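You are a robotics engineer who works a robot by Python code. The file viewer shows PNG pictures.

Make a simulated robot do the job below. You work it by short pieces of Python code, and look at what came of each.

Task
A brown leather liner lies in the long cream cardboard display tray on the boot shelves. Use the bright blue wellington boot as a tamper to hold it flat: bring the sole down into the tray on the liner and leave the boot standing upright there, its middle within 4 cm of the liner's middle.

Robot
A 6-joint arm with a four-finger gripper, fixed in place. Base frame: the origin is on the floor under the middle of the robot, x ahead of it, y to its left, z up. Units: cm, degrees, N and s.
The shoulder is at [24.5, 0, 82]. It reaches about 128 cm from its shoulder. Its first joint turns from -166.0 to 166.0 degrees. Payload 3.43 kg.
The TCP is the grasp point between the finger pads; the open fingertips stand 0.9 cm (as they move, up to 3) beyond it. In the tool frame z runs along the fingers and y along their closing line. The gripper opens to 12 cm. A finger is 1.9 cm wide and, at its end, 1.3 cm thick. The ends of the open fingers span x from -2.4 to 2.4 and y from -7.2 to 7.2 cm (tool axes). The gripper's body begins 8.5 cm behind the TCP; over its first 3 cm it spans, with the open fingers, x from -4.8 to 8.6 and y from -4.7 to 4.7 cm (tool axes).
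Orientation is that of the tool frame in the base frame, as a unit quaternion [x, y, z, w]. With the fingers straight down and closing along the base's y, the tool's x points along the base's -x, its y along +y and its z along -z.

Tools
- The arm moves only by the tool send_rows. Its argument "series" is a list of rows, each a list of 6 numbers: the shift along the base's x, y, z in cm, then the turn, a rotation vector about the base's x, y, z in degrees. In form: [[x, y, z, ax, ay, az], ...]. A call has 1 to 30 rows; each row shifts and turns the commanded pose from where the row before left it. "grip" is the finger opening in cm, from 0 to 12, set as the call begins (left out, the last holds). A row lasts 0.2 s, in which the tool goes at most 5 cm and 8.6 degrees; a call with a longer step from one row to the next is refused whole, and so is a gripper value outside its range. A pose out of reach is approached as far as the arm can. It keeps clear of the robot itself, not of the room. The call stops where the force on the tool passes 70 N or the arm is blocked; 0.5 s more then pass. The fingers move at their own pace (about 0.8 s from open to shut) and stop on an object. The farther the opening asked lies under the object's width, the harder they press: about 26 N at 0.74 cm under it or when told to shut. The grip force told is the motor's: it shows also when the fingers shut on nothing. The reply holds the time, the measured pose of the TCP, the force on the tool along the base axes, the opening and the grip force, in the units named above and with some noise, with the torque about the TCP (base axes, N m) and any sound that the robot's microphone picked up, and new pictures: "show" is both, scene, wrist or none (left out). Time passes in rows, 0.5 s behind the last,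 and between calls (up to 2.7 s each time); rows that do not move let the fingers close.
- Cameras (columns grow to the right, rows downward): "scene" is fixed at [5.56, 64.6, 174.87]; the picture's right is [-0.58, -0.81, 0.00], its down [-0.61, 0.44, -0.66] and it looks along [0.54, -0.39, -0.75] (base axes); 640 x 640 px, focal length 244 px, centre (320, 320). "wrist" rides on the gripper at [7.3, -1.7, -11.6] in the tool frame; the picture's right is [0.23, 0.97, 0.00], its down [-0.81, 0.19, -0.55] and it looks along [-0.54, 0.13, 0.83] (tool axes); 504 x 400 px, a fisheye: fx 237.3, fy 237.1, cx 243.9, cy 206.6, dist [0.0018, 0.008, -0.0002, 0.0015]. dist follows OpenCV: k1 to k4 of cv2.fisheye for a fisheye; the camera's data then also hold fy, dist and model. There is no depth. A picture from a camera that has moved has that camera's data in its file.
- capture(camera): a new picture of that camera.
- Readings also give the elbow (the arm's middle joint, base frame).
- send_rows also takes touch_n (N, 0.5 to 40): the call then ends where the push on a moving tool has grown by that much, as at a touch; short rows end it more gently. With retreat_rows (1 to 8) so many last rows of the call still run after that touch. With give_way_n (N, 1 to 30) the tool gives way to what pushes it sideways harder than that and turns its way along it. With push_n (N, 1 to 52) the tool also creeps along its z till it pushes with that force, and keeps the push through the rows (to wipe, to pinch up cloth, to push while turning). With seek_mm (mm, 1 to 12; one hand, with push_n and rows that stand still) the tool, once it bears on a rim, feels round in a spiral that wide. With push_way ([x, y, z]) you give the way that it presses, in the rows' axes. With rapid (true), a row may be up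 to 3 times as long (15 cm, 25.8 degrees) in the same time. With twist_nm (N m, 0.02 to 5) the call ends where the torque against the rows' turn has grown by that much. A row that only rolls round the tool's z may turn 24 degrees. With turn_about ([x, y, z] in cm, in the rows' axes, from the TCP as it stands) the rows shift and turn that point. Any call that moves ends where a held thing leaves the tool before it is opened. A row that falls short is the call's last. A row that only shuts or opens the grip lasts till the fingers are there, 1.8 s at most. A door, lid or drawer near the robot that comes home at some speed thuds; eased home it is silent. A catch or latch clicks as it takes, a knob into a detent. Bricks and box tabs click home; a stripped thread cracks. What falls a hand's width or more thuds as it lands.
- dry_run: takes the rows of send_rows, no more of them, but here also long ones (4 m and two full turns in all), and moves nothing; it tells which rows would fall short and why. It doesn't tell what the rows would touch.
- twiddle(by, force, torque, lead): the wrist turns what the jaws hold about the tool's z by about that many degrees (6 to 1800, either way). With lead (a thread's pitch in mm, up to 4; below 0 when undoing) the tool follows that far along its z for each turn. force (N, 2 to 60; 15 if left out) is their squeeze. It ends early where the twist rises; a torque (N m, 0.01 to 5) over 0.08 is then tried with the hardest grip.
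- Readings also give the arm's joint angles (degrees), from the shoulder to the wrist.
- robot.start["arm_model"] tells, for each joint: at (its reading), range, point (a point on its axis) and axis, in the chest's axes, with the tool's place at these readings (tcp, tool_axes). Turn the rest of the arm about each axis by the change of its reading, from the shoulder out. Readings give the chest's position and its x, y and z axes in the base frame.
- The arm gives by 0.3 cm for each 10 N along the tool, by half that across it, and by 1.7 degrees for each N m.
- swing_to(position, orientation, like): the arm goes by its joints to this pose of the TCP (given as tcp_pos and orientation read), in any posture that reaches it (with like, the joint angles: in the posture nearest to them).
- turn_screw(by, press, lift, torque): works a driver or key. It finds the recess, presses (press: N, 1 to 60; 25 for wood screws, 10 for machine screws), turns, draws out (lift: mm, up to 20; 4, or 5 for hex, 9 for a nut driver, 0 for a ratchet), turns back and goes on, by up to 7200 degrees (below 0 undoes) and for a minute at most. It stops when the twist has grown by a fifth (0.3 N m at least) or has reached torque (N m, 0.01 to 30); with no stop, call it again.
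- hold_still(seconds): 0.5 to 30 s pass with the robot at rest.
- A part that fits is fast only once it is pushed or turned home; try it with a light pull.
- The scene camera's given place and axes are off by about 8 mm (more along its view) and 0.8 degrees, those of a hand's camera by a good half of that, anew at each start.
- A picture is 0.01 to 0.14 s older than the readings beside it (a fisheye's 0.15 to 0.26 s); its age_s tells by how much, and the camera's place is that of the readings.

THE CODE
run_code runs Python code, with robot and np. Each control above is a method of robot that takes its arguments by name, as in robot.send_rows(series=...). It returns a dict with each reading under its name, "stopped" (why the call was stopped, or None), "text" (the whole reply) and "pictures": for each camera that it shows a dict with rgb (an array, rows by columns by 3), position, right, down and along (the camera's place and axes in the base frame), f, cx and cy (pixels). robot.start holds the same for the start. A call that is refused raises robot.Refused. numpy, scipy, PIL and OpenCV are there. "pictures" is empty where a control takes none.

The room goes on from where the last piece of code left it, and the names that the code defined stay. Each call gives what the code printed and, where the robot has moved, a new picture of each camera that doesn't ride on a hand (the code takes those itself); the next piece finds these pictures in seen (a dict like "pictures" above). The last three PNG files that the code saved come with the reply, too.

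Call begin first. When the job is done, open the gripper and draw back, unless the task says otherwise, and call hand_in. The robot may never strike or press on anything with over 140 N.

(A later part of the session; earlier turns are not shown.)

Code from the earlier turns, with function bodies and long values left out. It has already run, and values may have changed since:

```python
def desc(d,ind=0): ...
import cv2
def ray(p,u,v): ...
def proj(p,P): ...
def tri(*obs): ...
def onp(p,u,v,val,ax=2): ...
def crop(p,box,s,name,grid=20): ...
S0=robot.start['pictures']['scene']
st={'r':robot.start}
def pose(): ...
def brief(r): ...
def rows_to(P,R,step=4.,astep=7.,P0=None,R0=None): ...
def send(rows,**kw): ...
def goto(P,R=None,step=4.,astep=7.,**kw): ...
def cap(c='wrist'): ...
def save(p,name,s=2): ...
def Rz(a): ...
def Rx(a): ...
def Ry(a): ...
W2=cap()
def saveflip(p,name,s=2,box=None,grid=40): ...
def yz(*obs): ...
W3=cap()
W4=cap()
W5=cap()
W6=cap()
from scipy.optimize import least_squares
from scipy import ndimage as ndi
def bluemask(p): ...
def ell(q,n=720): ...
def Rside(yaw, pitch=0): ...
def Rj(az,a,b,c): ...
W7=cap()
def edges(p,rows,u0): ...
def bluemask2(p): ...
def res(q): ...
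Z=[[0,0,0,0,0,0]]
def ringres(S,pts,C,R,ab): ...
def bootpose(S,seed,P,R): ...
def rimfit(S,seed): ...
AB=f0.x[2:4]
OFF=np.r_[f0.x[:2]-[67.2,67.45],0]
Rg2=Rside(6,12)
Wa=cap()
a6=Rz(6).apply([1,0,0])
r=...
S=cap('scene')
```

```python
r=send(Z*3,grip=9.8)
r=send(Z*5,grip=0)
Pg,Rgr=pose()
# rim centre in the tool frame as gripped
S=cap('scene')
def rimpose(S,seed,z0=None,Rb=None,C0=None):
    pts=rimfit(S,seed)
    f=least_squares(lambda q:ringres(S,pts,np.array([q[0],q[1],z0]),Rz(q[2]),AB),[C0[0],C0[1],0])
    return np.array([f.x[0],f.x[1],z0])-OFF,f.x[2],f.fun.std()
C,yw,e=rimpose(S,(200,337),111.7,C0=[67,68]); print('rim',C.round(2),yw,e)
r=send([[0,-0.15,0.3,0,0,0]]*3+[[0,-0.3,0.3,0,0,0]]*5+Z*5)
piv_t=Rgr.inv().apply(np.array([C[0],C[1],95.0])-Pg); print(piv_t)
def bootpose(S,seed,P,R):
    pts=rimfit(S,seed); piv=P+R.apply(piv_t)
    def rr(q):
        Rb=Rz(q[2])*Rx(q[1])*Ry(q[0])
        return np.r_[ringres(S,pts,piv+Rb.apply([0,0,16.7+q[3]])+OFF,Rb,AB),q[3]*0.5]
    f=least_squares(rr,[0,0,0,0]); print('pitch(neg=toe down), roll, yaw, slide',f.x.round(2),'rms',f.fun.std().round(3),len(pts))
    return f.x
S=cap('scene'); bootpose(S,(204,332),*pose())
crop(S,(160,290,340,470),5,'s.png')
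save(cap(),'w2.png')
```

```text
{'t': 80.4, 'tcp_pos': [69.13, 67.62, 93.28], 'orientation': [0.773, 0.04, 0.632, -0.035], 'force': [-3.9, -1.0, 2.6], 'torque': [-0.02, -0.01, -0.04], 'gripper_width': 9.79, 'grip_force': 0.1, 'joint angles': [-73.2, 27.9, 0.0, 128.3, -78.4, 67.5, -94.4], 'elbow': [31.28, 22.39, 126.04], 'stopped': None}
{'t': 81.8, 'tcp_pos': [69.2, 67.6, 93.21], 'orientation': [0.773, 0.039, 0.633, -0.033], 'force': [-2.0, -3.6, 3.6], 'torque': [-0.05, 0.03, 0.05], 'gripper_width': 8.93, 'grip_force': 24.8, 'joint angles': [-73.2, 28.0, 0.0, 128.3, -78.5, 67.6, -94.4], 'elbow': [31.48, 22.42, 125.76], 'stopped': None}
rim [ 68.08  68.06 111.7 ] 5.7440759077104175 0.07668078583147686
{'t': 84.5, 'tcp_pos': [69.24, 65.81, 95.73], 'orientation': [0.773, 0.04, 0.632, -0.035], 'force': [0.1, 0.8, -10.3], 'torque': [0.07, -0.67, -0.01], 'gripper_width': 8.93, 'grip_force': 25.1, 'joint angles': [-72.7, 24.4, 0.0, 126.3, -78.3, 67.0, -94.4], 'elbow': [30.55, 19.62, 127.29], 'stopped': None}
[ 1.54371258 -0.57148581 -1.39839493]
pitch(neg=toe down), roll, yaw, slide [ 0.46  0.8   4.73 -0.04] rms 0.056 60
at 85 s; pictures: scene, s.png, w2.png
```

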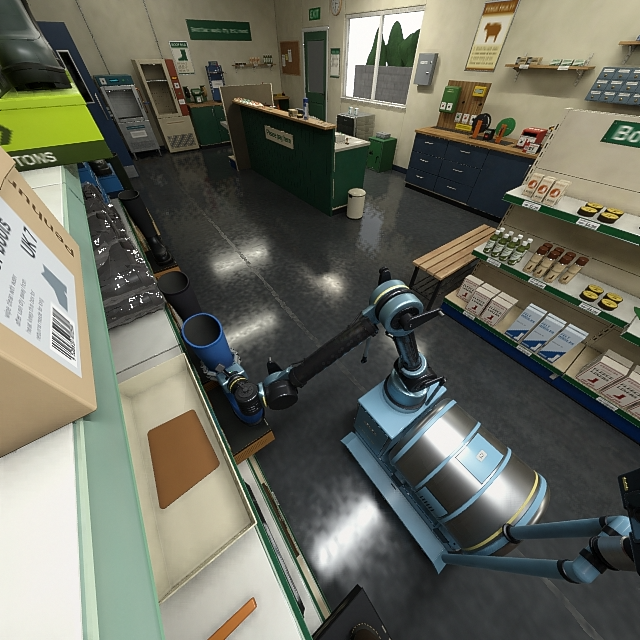

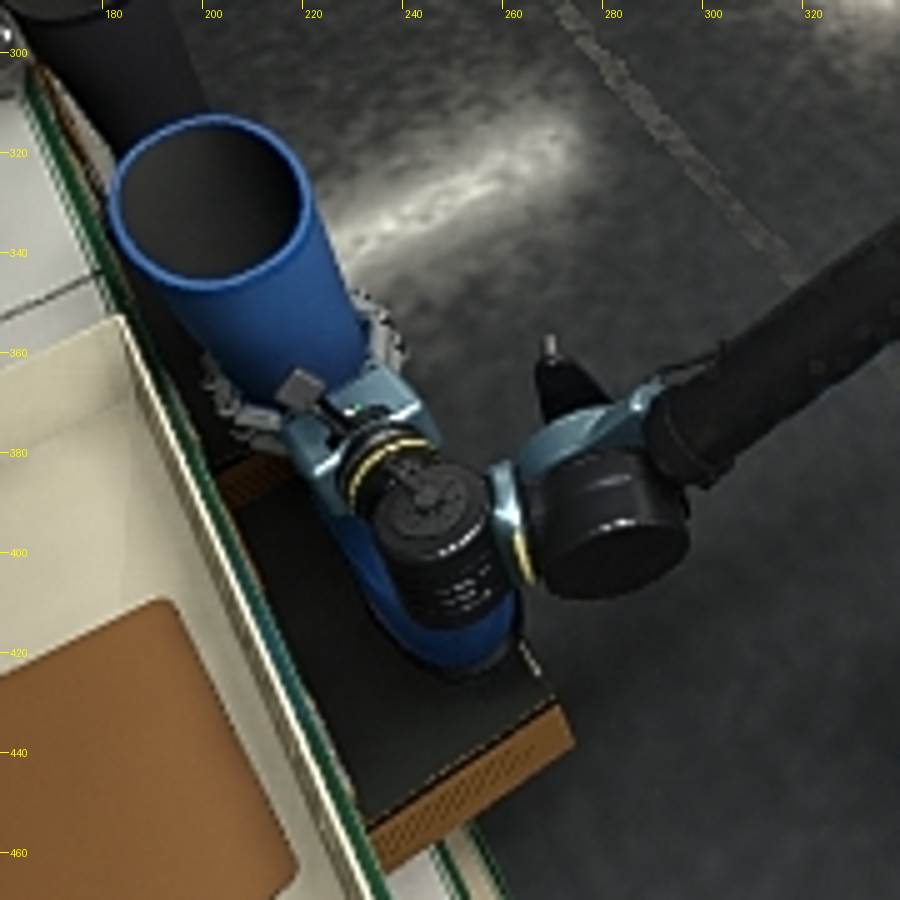

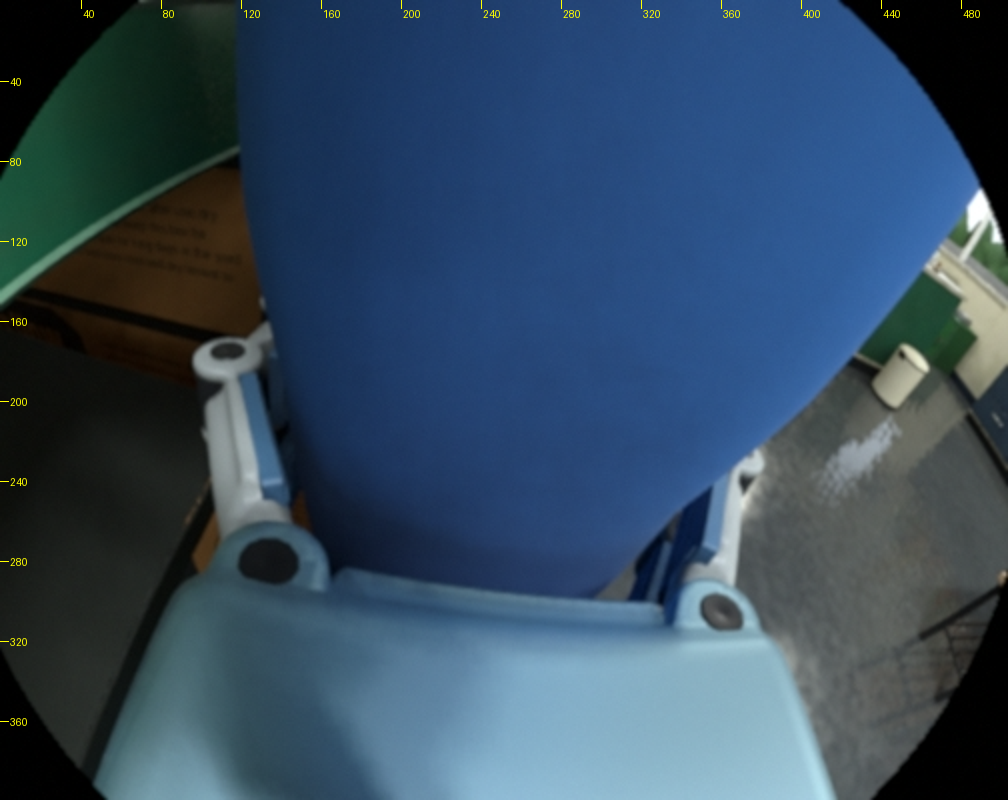

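```python
r=goto([68,59,97],Rg2,step=1.2)
a_=S0['rgb'].astype(int); m=(a_[...,0]-a_[...,2]>45)&(a_[...,0]-a_[...,1]>25)
lab,n=ndi.label(m); LM=lab==lab[460,180]
vv,uu=np.nonzero(LM)
for z in (105.3,106.0):
    P=np.array([ray(S0,u,v)[0]+ray(S0,u,v)[1]*(z-S0['position'][2])/ray(S0,u,v)[1][2] for u,v in zip(uu[::2],vv[::2])])
    print(z,cv2.minAreaRect(P[:,:2].astype(np.float32)))
    print('  W3',onp(W3,207.5,200.5,z),onp(W3,295,202.5,z),'W4',onp(W4,301,243.5,z))
print('tray top corners scene',[onp(S0,u,v,111.2) for u,v in [(184.5,352),(256,522),(158,603)]])
print('tray W3',[onp(W3,u,v,111.2) for u,v in [(388.5,170),(250,166.5),(250,230),(147,228.5)]],'W4',[onp(W4,u,v,111.2) for u,v in [(472,203),(290,204),(225,279.5)]])
print('tray front rim',yz((W3,250,166.5),(W4,290,204),(W2,260,86),(W6,300,286),(W5,290,232),(W7,110,1)))
print('tray front rim',yz((W3,250,166.5),(W4,290,204),(W2,260,86),(W6,300,286),(W5,290,232)))
print('sole',yz((W6,300,51),(W4,280,70.5),(W5,290,80)))
```

```text
{'t': 86.4, 'tcp_pos': [67.86, 59.0, 96.83], 'orientation': [0.777, 0.038, 0.627, -0.032], 'force': [-0.5, 0.4, -10.0], 'torque': [0.06, -0.68, -0.05], 'gripper_width': 8.93, 'grip_force': 25.2, 'joint angles': [-71.9, 17.0, 0.0, 127.9, -77.5, 66.6, -95.0], 'elbow': [29.05, 13.69, 129.63], 'stopped': None}
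105.3 ((39.950103759765625, 83.90099334716797), (13.735661506652832, 19.8682861328125), 87.9245376586914)
  W3 [ 50.6  90.  105.3] [ 30.2  90.6 105.3] W4 [ 50.1  89.2 105.3]
106.0 ((39.604087829589844, 83.7068099975586), (13.597455978393555, 19.66837501525879), 87.92459869384766)
  W3 [ 50.4  89.1 106. ] [ 30.5  89.7 106. ] W4 [ 50.4  88.3 106. ]
tray top corners scene [array([ 65.2,  73.9, 111.2]), array([ 14.9,  73.8, 111.2]), array([ 14.8,  92.2, 111.2])]
tray W3 [array([ 16.3,  72.8, 111.2]), array([ 41.2,  73.4, 111.2]), array([ 40.8,  93.2, 111.2]), array([ 65.4,  93.4, 111.2])] W4 [array([ 18. ,  72.3, 111.2]), array([ 55.6,  72.8, 111.2]), array([ 65.4,  93.2, 111.2])]
tray front rim (array([ 73.8, 110.7]), [0.07, 0.37, 0.57, 0.82, 0.01, 1.12])
tray front rim (array([ 73. , 111.4]), [0.17, 0.24, 0.33, 0.04, 0.24])
sole (array([62.3, 75.6]), [0.05, 0.07, 0.11])
at 86 s; pictures: scene
```

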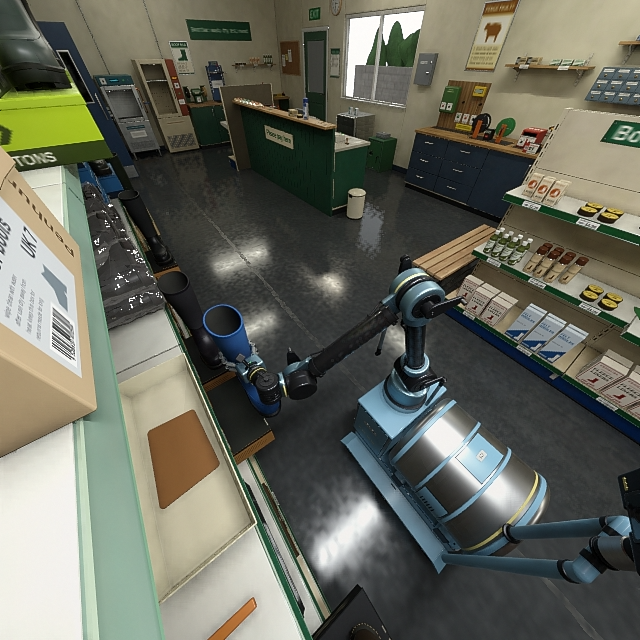

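```python
Rp=Rside(2.5,12)
rows=rows_to([49,60,131.3],Rp,step=1.6)
print(len(rows),robot.dry_run(series=rows+[[0,23.4,0,0,0,0],[0,0,-8,0,0,0]])['text'])
r=send(rows+Z*3)
S=cap('scene'); P,R=pose(); sd=proj(S,P+[-1.5,0.5,18.4])[0]; print(sd)
bootpose(S,sd,P,R)
crop(S,(100,240,400,540),3,'s.png')
save(cap(),'w2.png')
```

```text
25 every row is in reach
{'t': 92.1, 'tcp_pos': [49.23, 59.89, 131.47], 'orientation': [0.776, 0.02, 0.631, -0.014], 'force': [-0.3, 0.1, -10.0], 'torque': [0.04, -0.67, -0.01], 'gripper_width': 8.93, 'grip_force': 24.9, 'joint angles': [-90.8, 5.6, 0.0, 83.2, -78.9, 88.1, -90.6], 'elbow': [24.59, 4.84, 131.23], 'stopped': None}
[200.23244964 258.17929529]
pitch(neg=toe down), roll, yaw, slide [ 0.43  1.49 -1.33  0.62] rms 0.087 60
at 92 s; pictures: scene, s.png, w2.png
```

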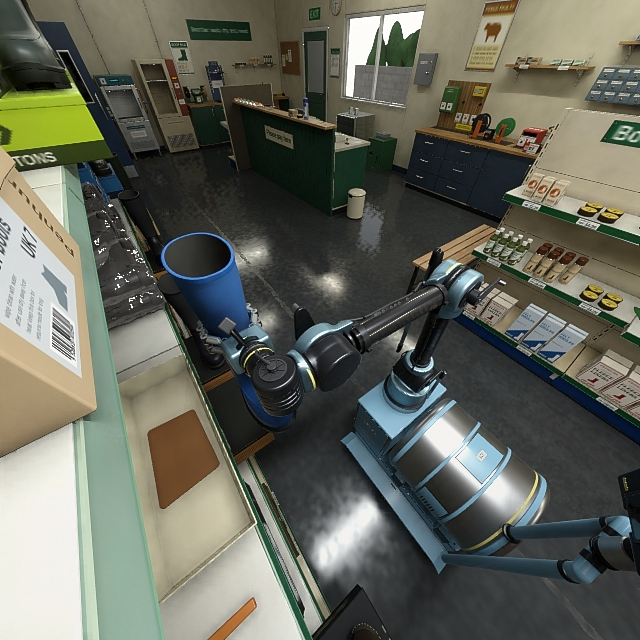

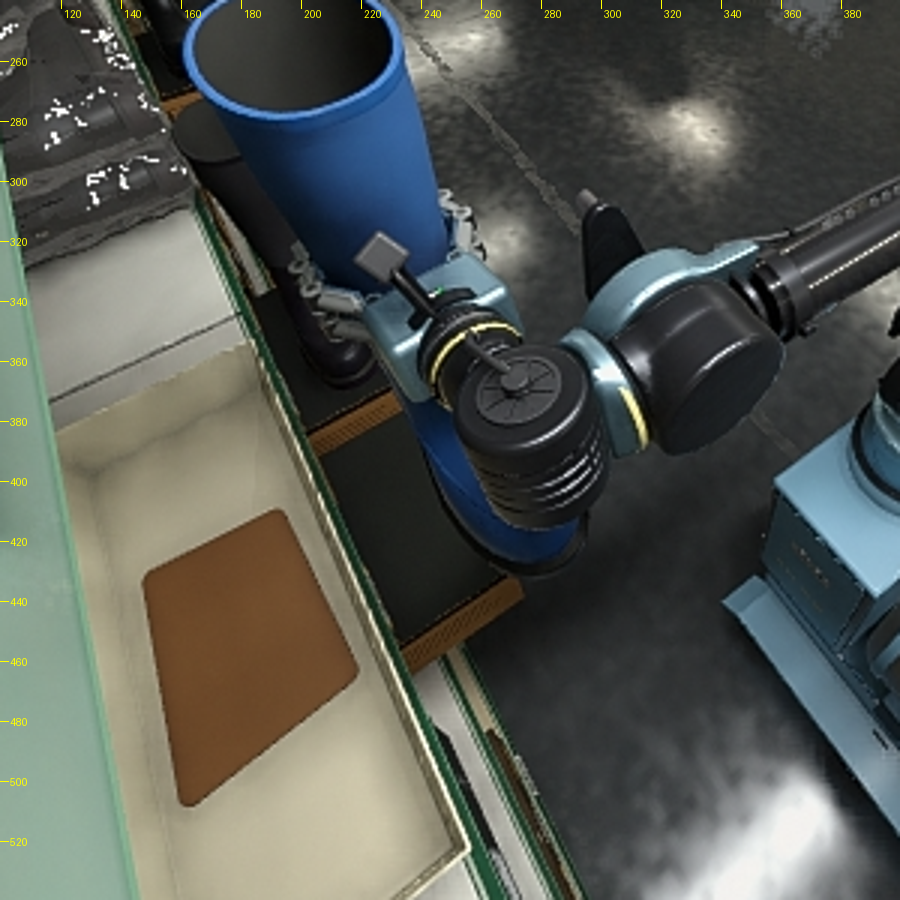

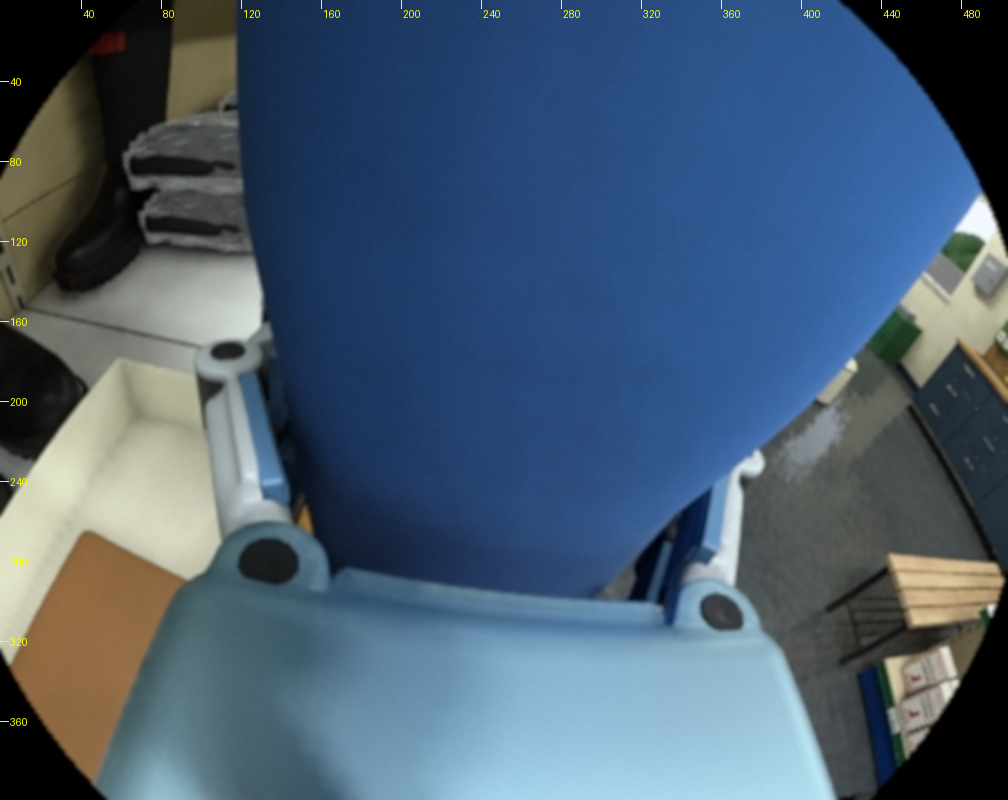

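```python
for y in (47,49,51): print('lever tip',onp(S,295,305,y,1))
print('wrist cap',onp(S,271,367,59.3,1))
r=goto([49,72,131.2],Rp,step=0.5,touch_n=4)
S=cap('scene'); crop(S,(40,220,340,560),3,'s.png')
save(cap(),'w2.png')
```

```text
lever tip [ 39.5  47.  137.1]
lever tip [ 35.7  49.  141.4]
lever tip [ 31.8  51.  145.7]
wrist cap [ 26.1  59.3 141.6]
{'t': 97.5, 'tcp_pos': [48.89, 72.05, 131.08], 'orientation': [0.777, 0.013, 0.629, -0.014], 'force': [0.7, -0.2, -9.6], 'torque': [0.04, -0.68, -0.03], 'gripper_width': 8.93, 'grip_force': 25.1, 'joint angles': [-90.9, 20.7, 0.0, 79.6, -78.8, 88.7, -90.0], 'elbow': [24.3, 17.47, 128.88], 'stopped': None}
at 98 s; pictures: scene, s.png, w2.png
```

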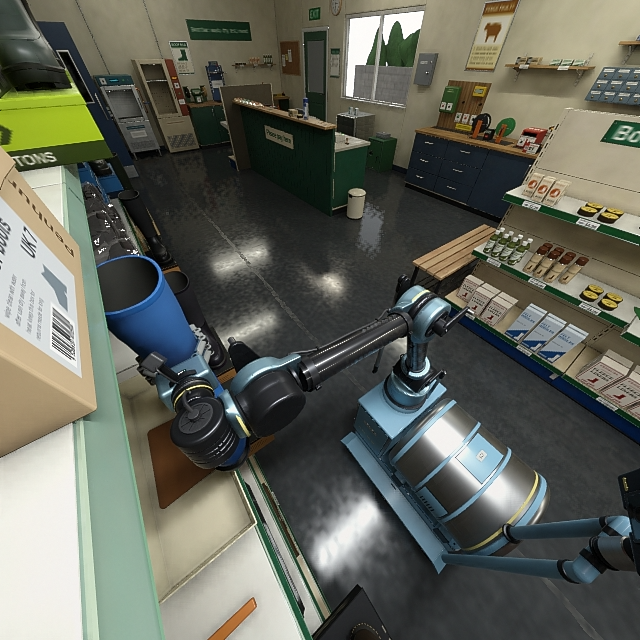

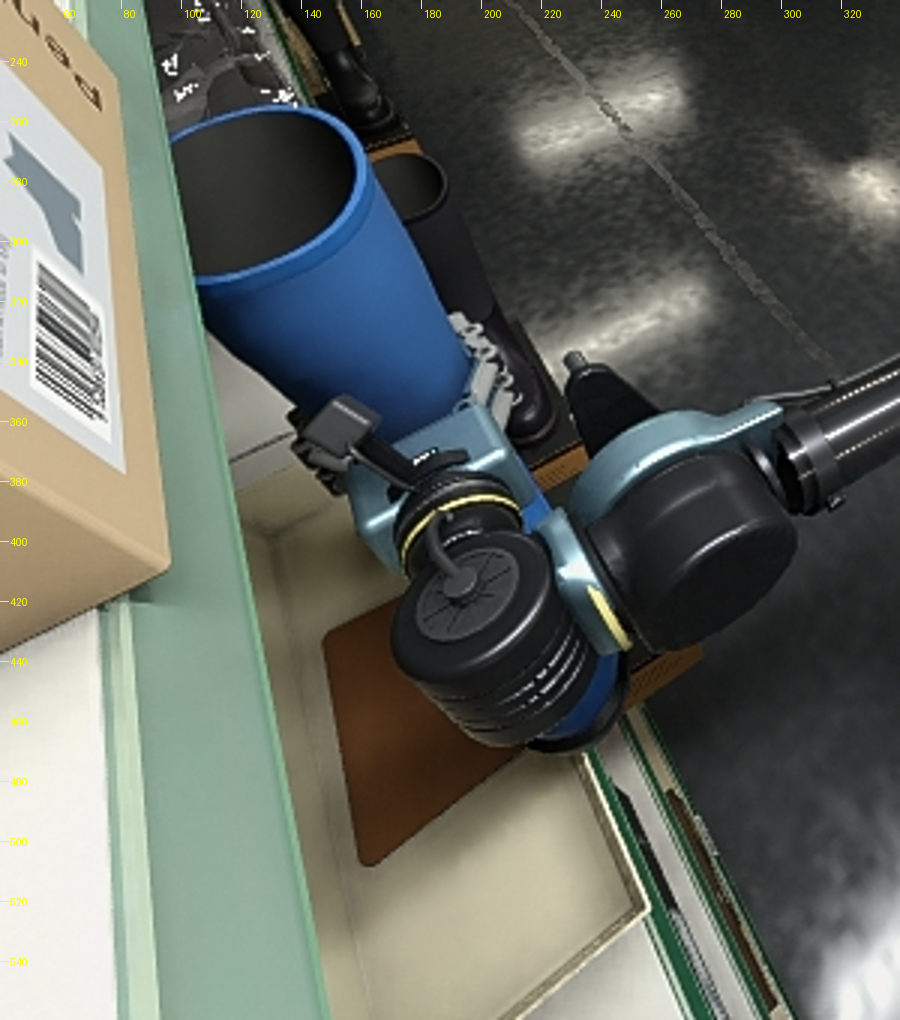

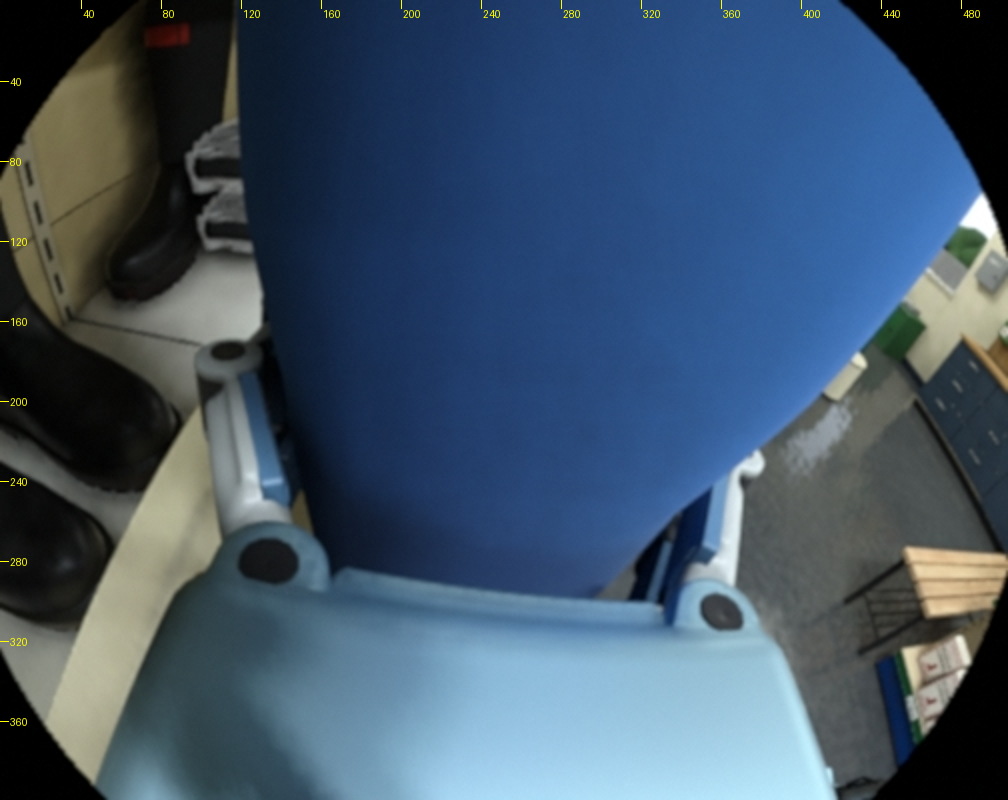

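```python
r=goto([48.9,83.3,130.9],Rp,step=0.5,touch_n=4)
S=cap('scene'); crop(S,(60,300,300,600),4,'s.png')
save(cap(),'w2.png')
```

```text
{'t': 102.6, 'tcp_pos': [49.08, 83.21, 130.93], 'orientation': [0.777, 0.018, 0.63, -0.015], 'force': [1.3, -0.5, -9.2], 'torque': [0.01, -0.62, 0.01], 'gripper_width': 8.93, 'grip_force': 25.2, 'joint angles': [-90.7, 37.9, 0.0, 70.1, -78.7, 88.1, -90.3], 'elbow': [24.12, 30.54, 121.35], 'stopped': None}
at 103 s; pictures: scene, s.png, w2.png
```

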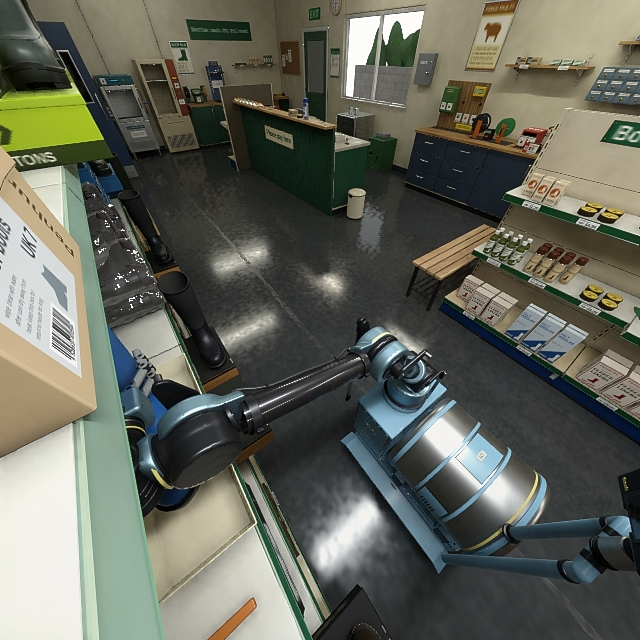

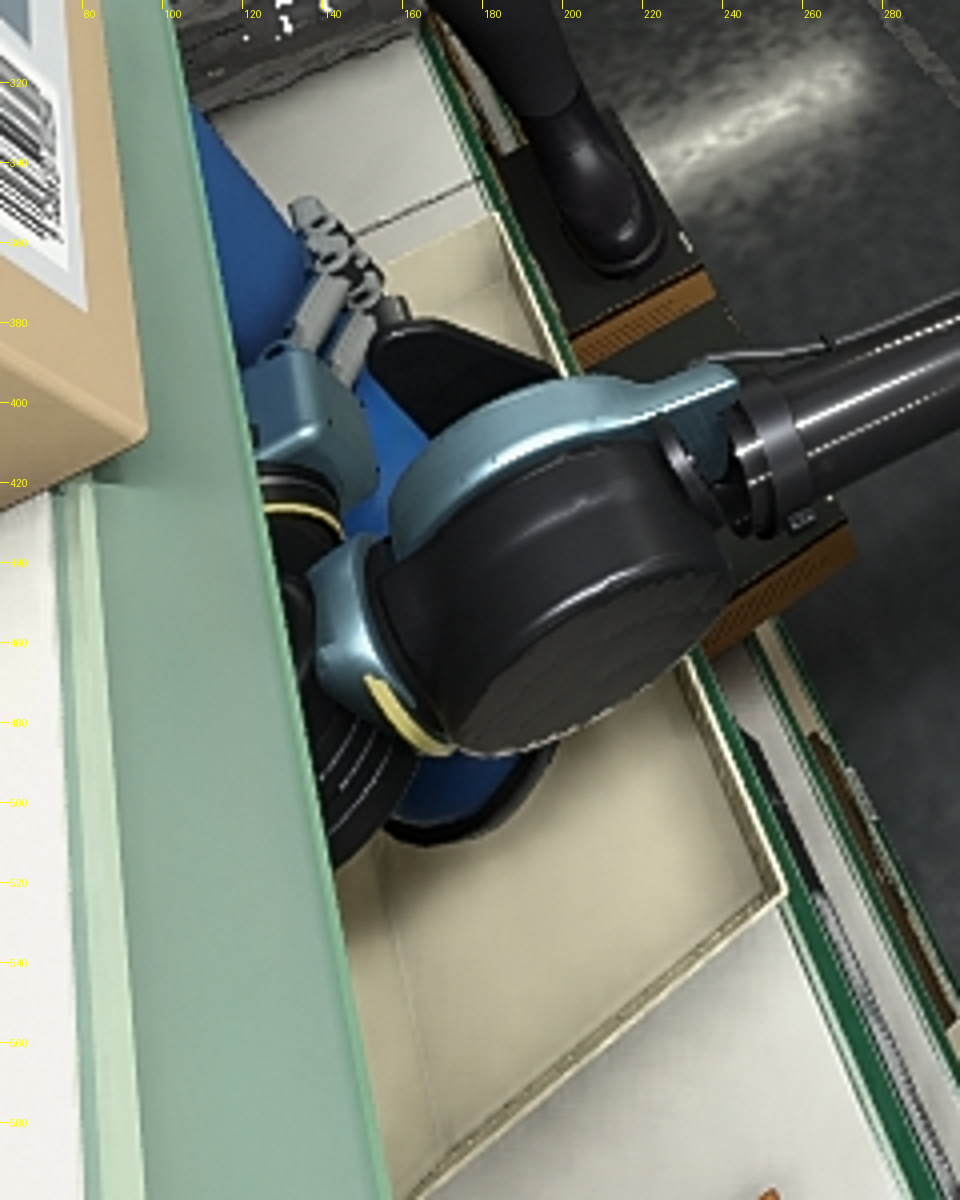

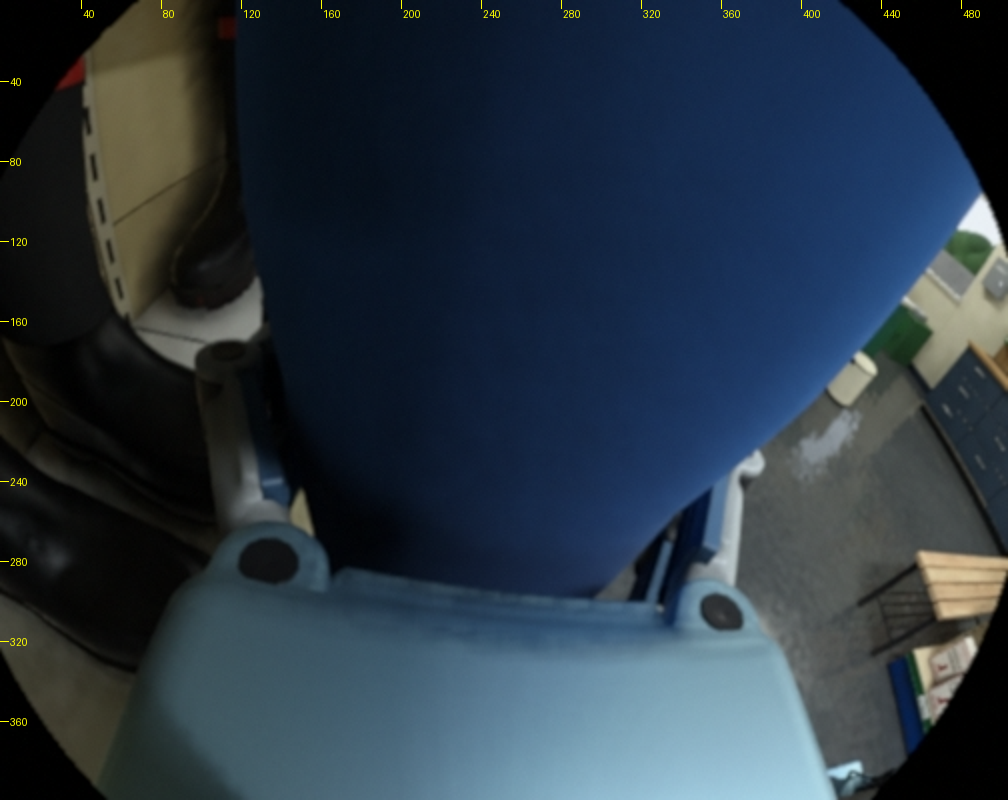

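```python
print('toe',[onp(S,u,v,115.3) for u,v in [(160,508),(168,510.5),(178,508.5),(190,499),(198,487)]])
r=goto([48.9,83.3,126.0],Rp,step=0.5,touch_n=4)
if not r['stopped']:
    r=send([[0,0,-0.2,0,0,0]]*20,touch_n=7)
S=cap('scene'); crop(S,(60,300,300,600),4,'s.png')
save(cap(),'w2.png')
```

```text
toe [array([ 27. ,  87.4, 115.3]), array([ 25.7,  86.2, 115.3]), array([ 24.9,  84.6, 115.3]), array([ 25. ,  82.2, 115.3]), array([ 26.1,  80.3, 115.3])]
{'t': 105.0, 'tcp_pos': [48.75, 83.34, 125.99], 'orientation': [0.776, 0.018, 0.63, -0.015], 'force': [0.3, 0.5, -11.0], 'torque': [0.0, -0.67, 0.0], 'gripper_width': 8.93, 'grip_force': 25.0, 'joint angles': [-90.9, 35.6, 0.0, 78.3, -78.8, 88.3, -90.3], 'elbow': [23.71, 28.6, 122.49], 'stopped': None}
{'t': 107.5, 'tcp_pos': [48.88, 83.37, 124.44], 'orientation': [0.777, 0.018, 0.63, -0.016], 'force': [0.0, 0.4, -9.7], 'torque': [0.03, -0.68, -0.03], 'gripper_width': 8.93, 'grip_force': 25.2, 'joint angles': [-90.8, 35.0, 0.0, 80.7, -78.7, 88.3, -90.3], 'elbow': [24.23, 28.98, 122.79], 'stopped': "stopped in row 10: the force on the tool changed by as much as was asked; the commanded pose now lies on the row's line, as far along as the tool got"}
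at 108 s; pictures: scene, s.png, w2.png
```

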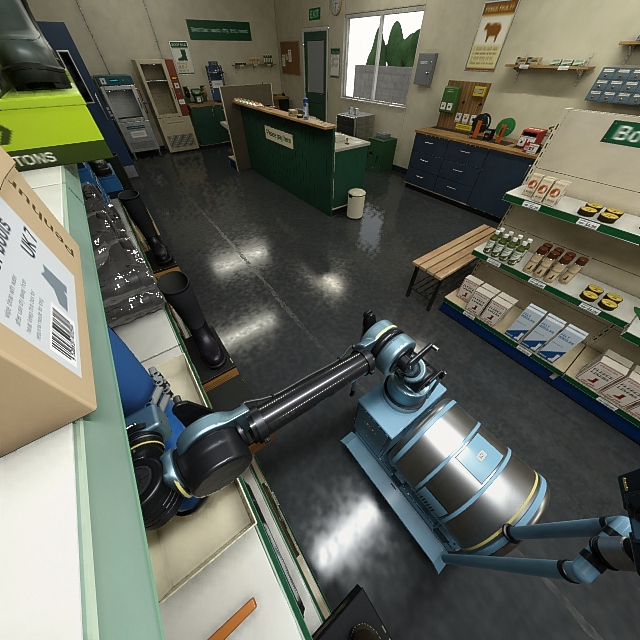

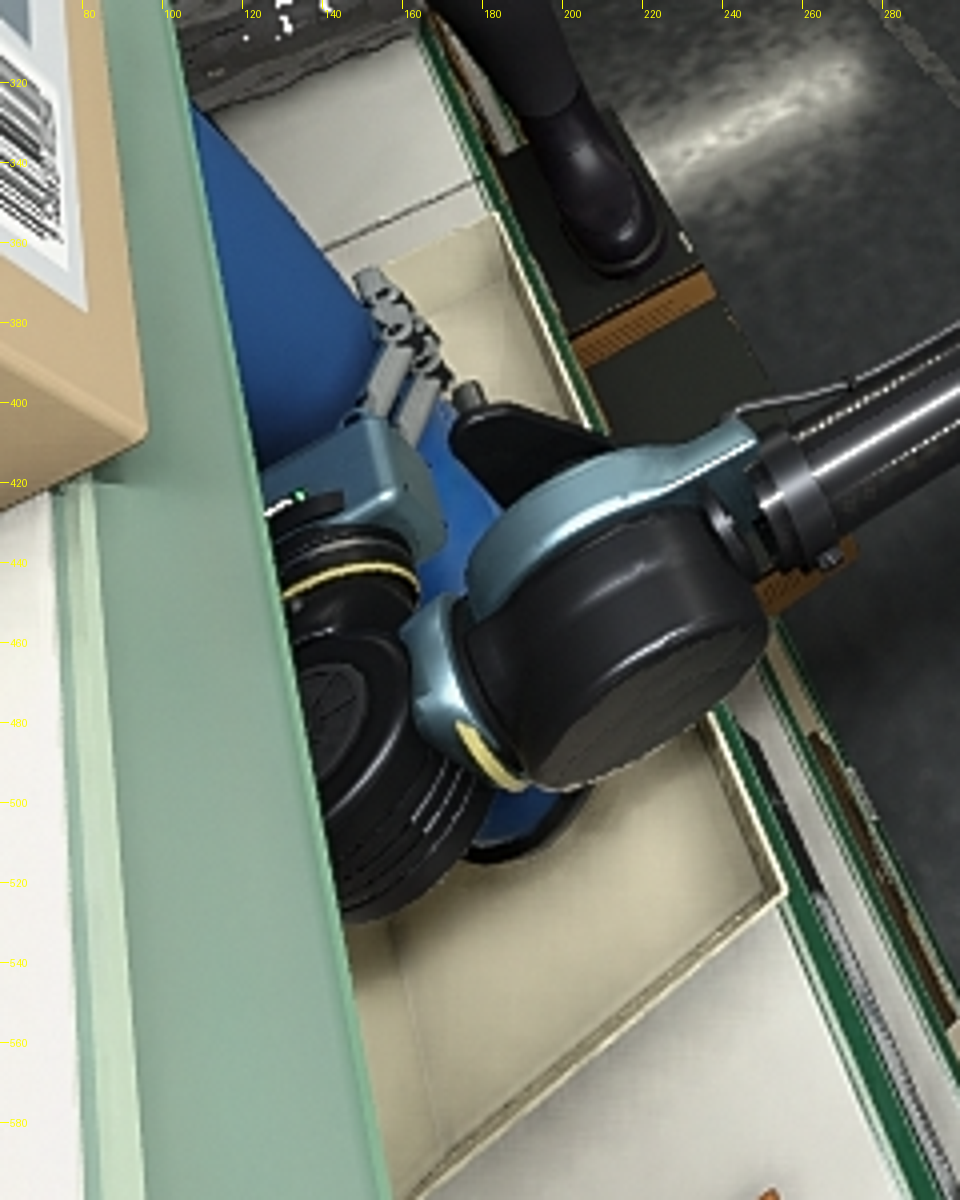

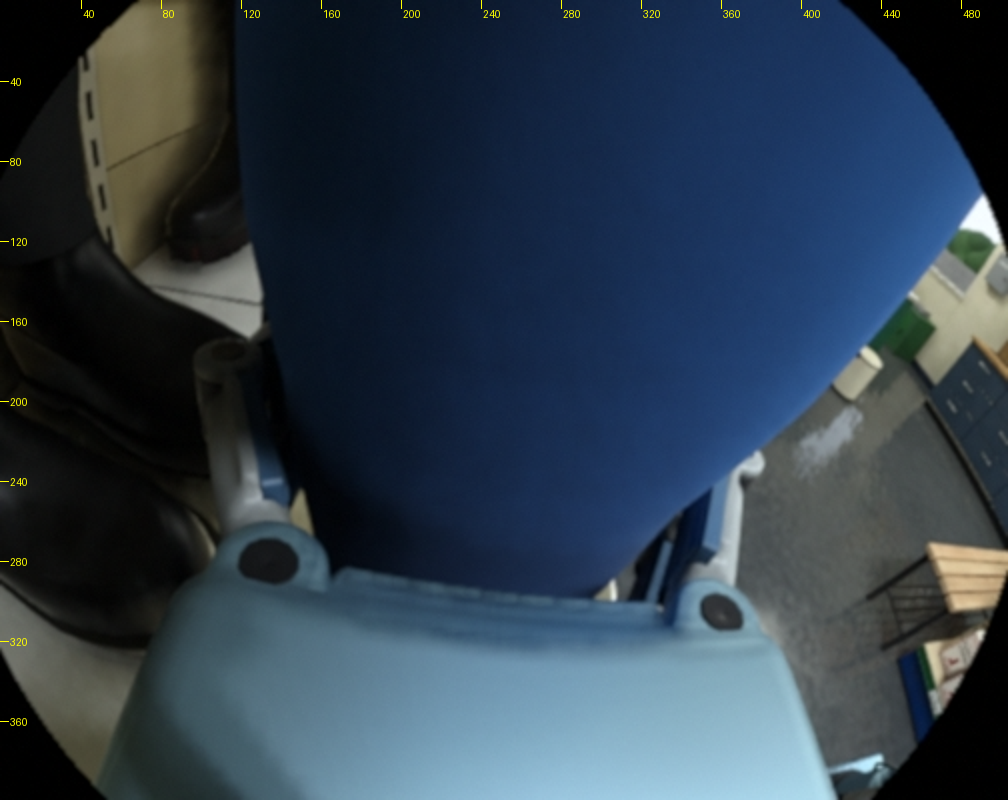

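```python
for i in range(10):
    r=robot.send_rows(series=[[0,0,-0.1,0,0,0]]+Z*3); st['r']=r
    print(r['tcp_pos'],r['force'],r['torque'],r['gripper_width'])
    if r['force'][2]>8: break
r=robot.hold_still(seconds=1.0); st['r']=r; brief(r)
for i in range(5):
    if r['force'][2]<4: break
    r=robot.send_rows(series=[[0,0,0.06,0,0,0]]+Z*3); st['r']=r
    print(r['tcp_pos'],r['force'],r['torque'],r['gripper_width'])
save(cap(),'w2.png')
```

```text
[48.72, 83.15, 124.44] [0.2, -1.2, -5.0] [0.1, -0.72, -0.01] 8.93
[48.73, 83.17, 124.43] [-0.4, -0.1, -3.1] [0.09, -0.67, 0.03] 8.93
[48.7, 83.15, 124.42] [-0.6, 0.2, 0.9] [0.06, -0.68, -0.01] 8.93
[48.7, 83.16, 124.41] [0.3, -0.6, 6.0] [0.04, -0.63, 0.02] 8.93
[48.7, 83.16, 124.4] [-0.7, 0.2, 9.7] [0.02, -0.54, -0.01] 8.93
{'t': 113.0, 'tcp_pos': [48.7, 83.16, 124.4], 'orientation': [0.777, 0.017, 0.629, -0.014], 'force': [-0.4, 0.4, 9.2], 'torque': [0.01, -0.55, -0.02], 'gripper_width': 8.93, 'grip_force': 24.9, 'joint angles': [-90.9, 35.0, 0.0, 80.9, -78.6, 88.3, -90.4], 'elbow': [24.1, 28.59, 122.87], 'stopped': None}
[48.7, 83.17, 124.41] [-0.4, -0.2, 6.4] [0.0, -0.58, 0.02] 8.93
[48.71, 83.19, 124.41] [-1.1, -1.5, 1.9] [-0.01, -0.56, 0.02] 8.93
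at 115 s; pictures: scene, w2.png
```

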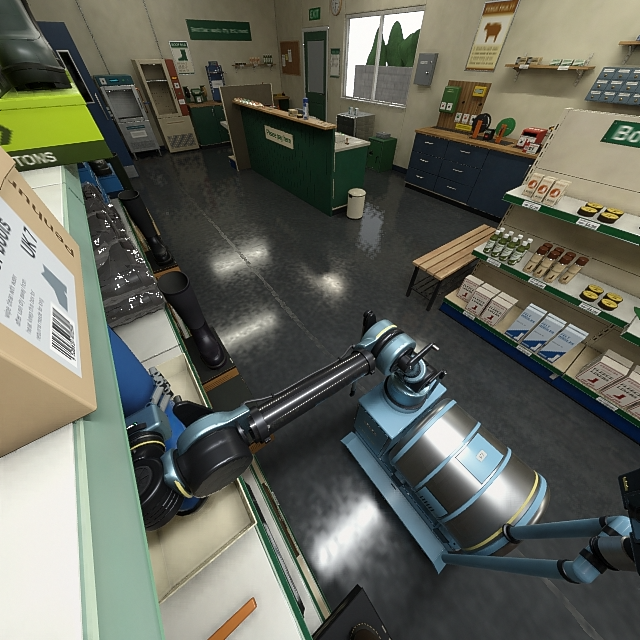

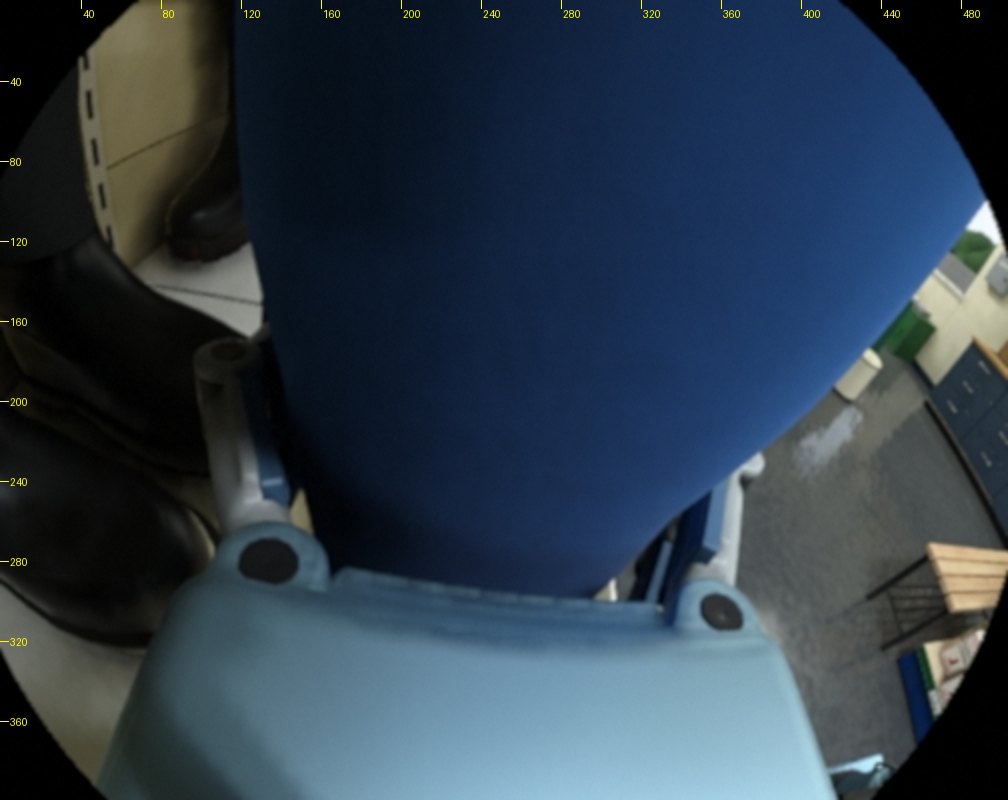

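```python
r=send(Z*4,grip=8.7)
r=send(Z*4,grip=9.6)
r=send(Z*4,grip=12)
S=cap('scene'); crop(S,(60,300,300,600),4,'s.png')
save(cap(),'w2.png')
```

```text
{'t': 116.7, 'tcp_pos': [48.69, 83.14, 124.46], 'orientation': [0.781, 0.016, 0.624, -0.014], 'force': [-0.3, -0.3, -6.9], 'torque': [-0.04, -0.14, -0.07], 'gripper_width': 8.93, 'grip_force': 5.2, 'joint angles': [-90.8, 35.1, 0.0, 80.3, -77.8, 88.4, -90.2], 'elbow': [24.1, 28.59, 122.87], 'stopped': None}
{'t': 117.8, 'tcp_pos': [48.68, 83.12, 124.48], 'orientation': [0.778, 0.016, 0.627, -0.016], 'force': [-0.2, 0.2, -1.8], 'torque': [0.01, 0.0, 0.02], 'gripper_width': 9.58, 'grip_force': 0.1, 'joint angles': [-90.9, 35.0, 0.0, 80.7, -78.5, 88.4, -90.1], 'elbow': [24.1, 28.59, 122.87], 'stopped': None}
{'t': 119.0, 'tcp_pos': [48.72, 83.13, 124.44], 'orientation': [0.777, 0.018, 0.629, -0.013], 'force': [0.3, -0.1, -0.2], 'torque': [0.02, -0.01, 0.0], 'gripper_width': 11.99, 'grip_force': 0.1, 'joint angles': [-90.9, 35.0, 0.0, 80.9, -78.8, 88.4, -90.4], 'elbow': [24.1, 28.59, 122.87], 'stopped': None}
at 119 s; pictures: scene, s.png, w2.png
```

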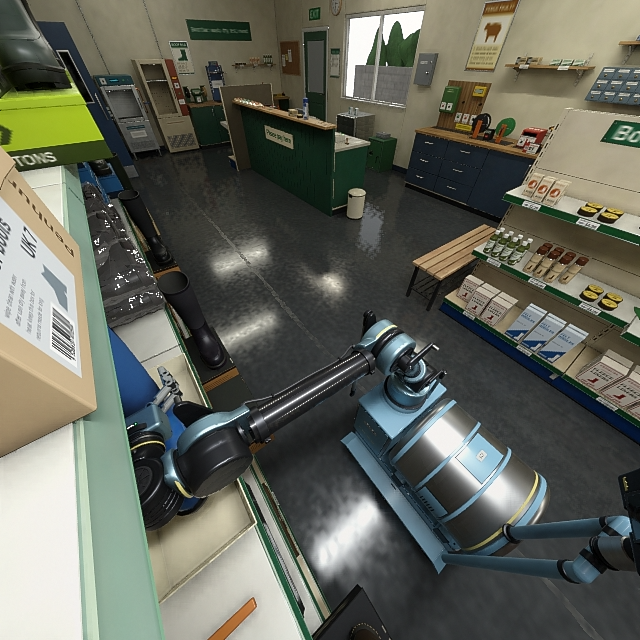

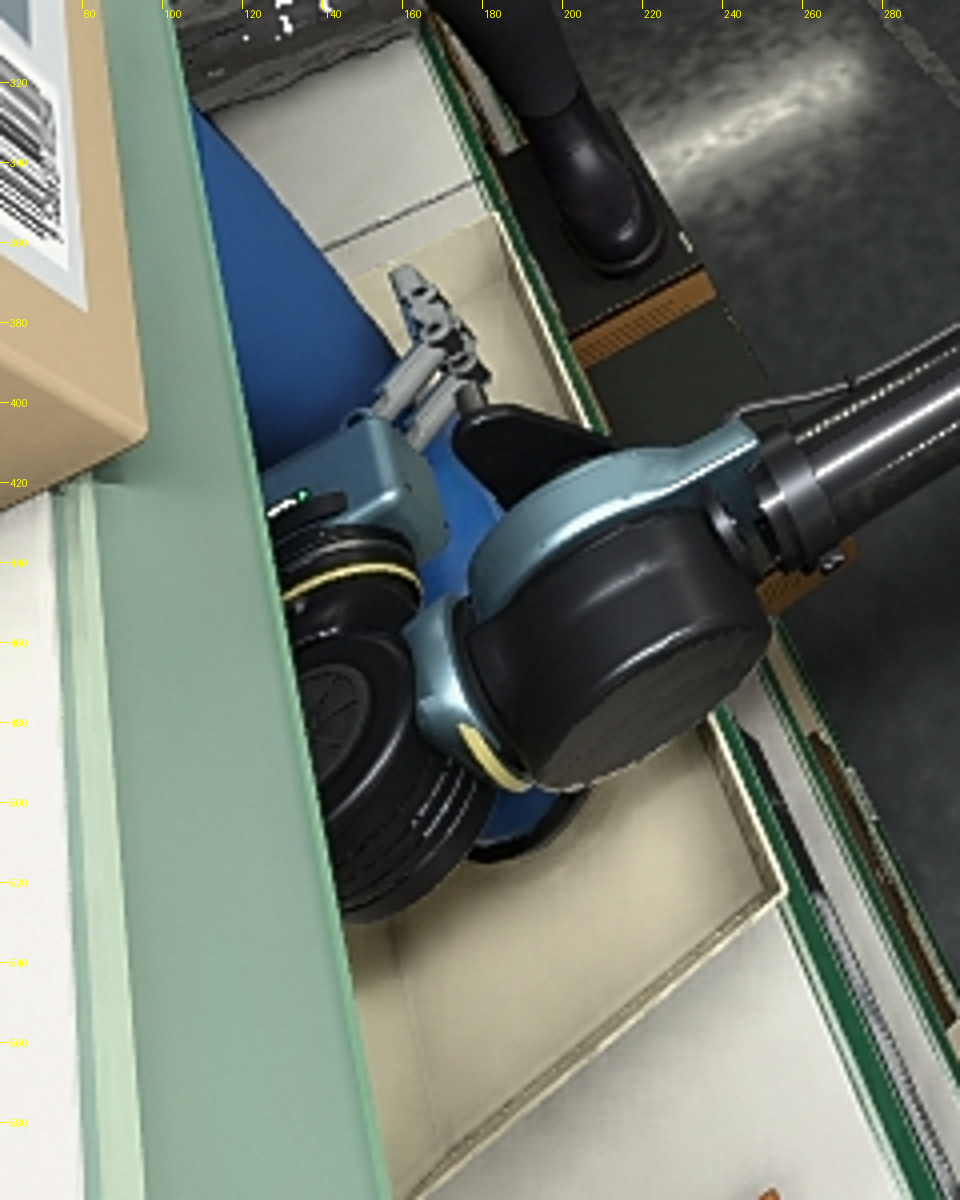

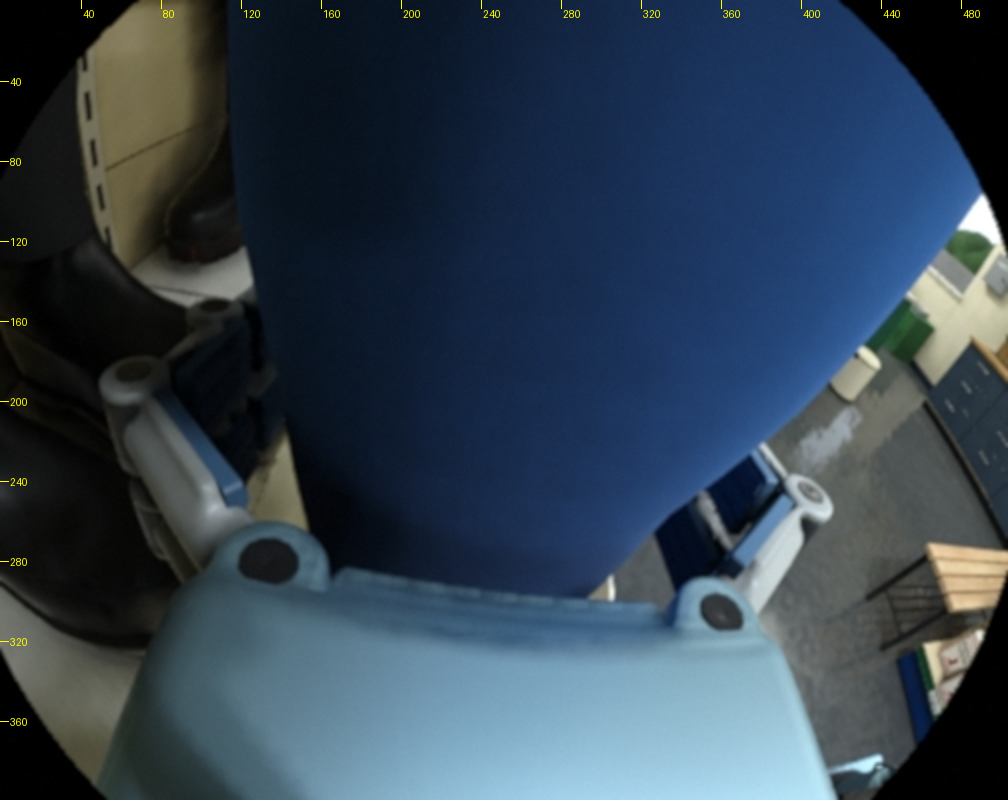

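```python
print('stack back',onp(W2,366,128,105.4),onp(W3,383,240,105.4),'front',onp(W2,425,98,105.4))
a2=Rz(2.5).apply([1,0,0]); P,R=pose()
r=goto(P-a2*12.5+[0,0,1.5],Rp,step=0.6,touch_n=3)
S=cap('scene'); crop(S,(60,300,300,600),4,'s.png')
W20=cap(); save(W20,'w2.png')
```

```text
stack back [ -3.2 117.8 105.4] [ -5.4 111.1 105.4] front [ -3.4  78.7 105.4]
{'t': 124.5, 'tcp_pos': [36.49, 82.73, 125.66], 'orientation': [0.779, 0.015, 0.626, -0.015], 'force': [-0.6, -0.1, -0.3], 'torque': [0.0, -0.02, 0.05], 'gripper_width': 11.99, 'grip_force': 0.1, 'joint angles': [-99.4, 36.2, 0.0, 78.5, -78.3, 96.7, -88.4], 'elbow': [19.73, 29.01, 122.45], 'stopped': None}
at 124 s; pictures: scene, s.png, w2.png
```

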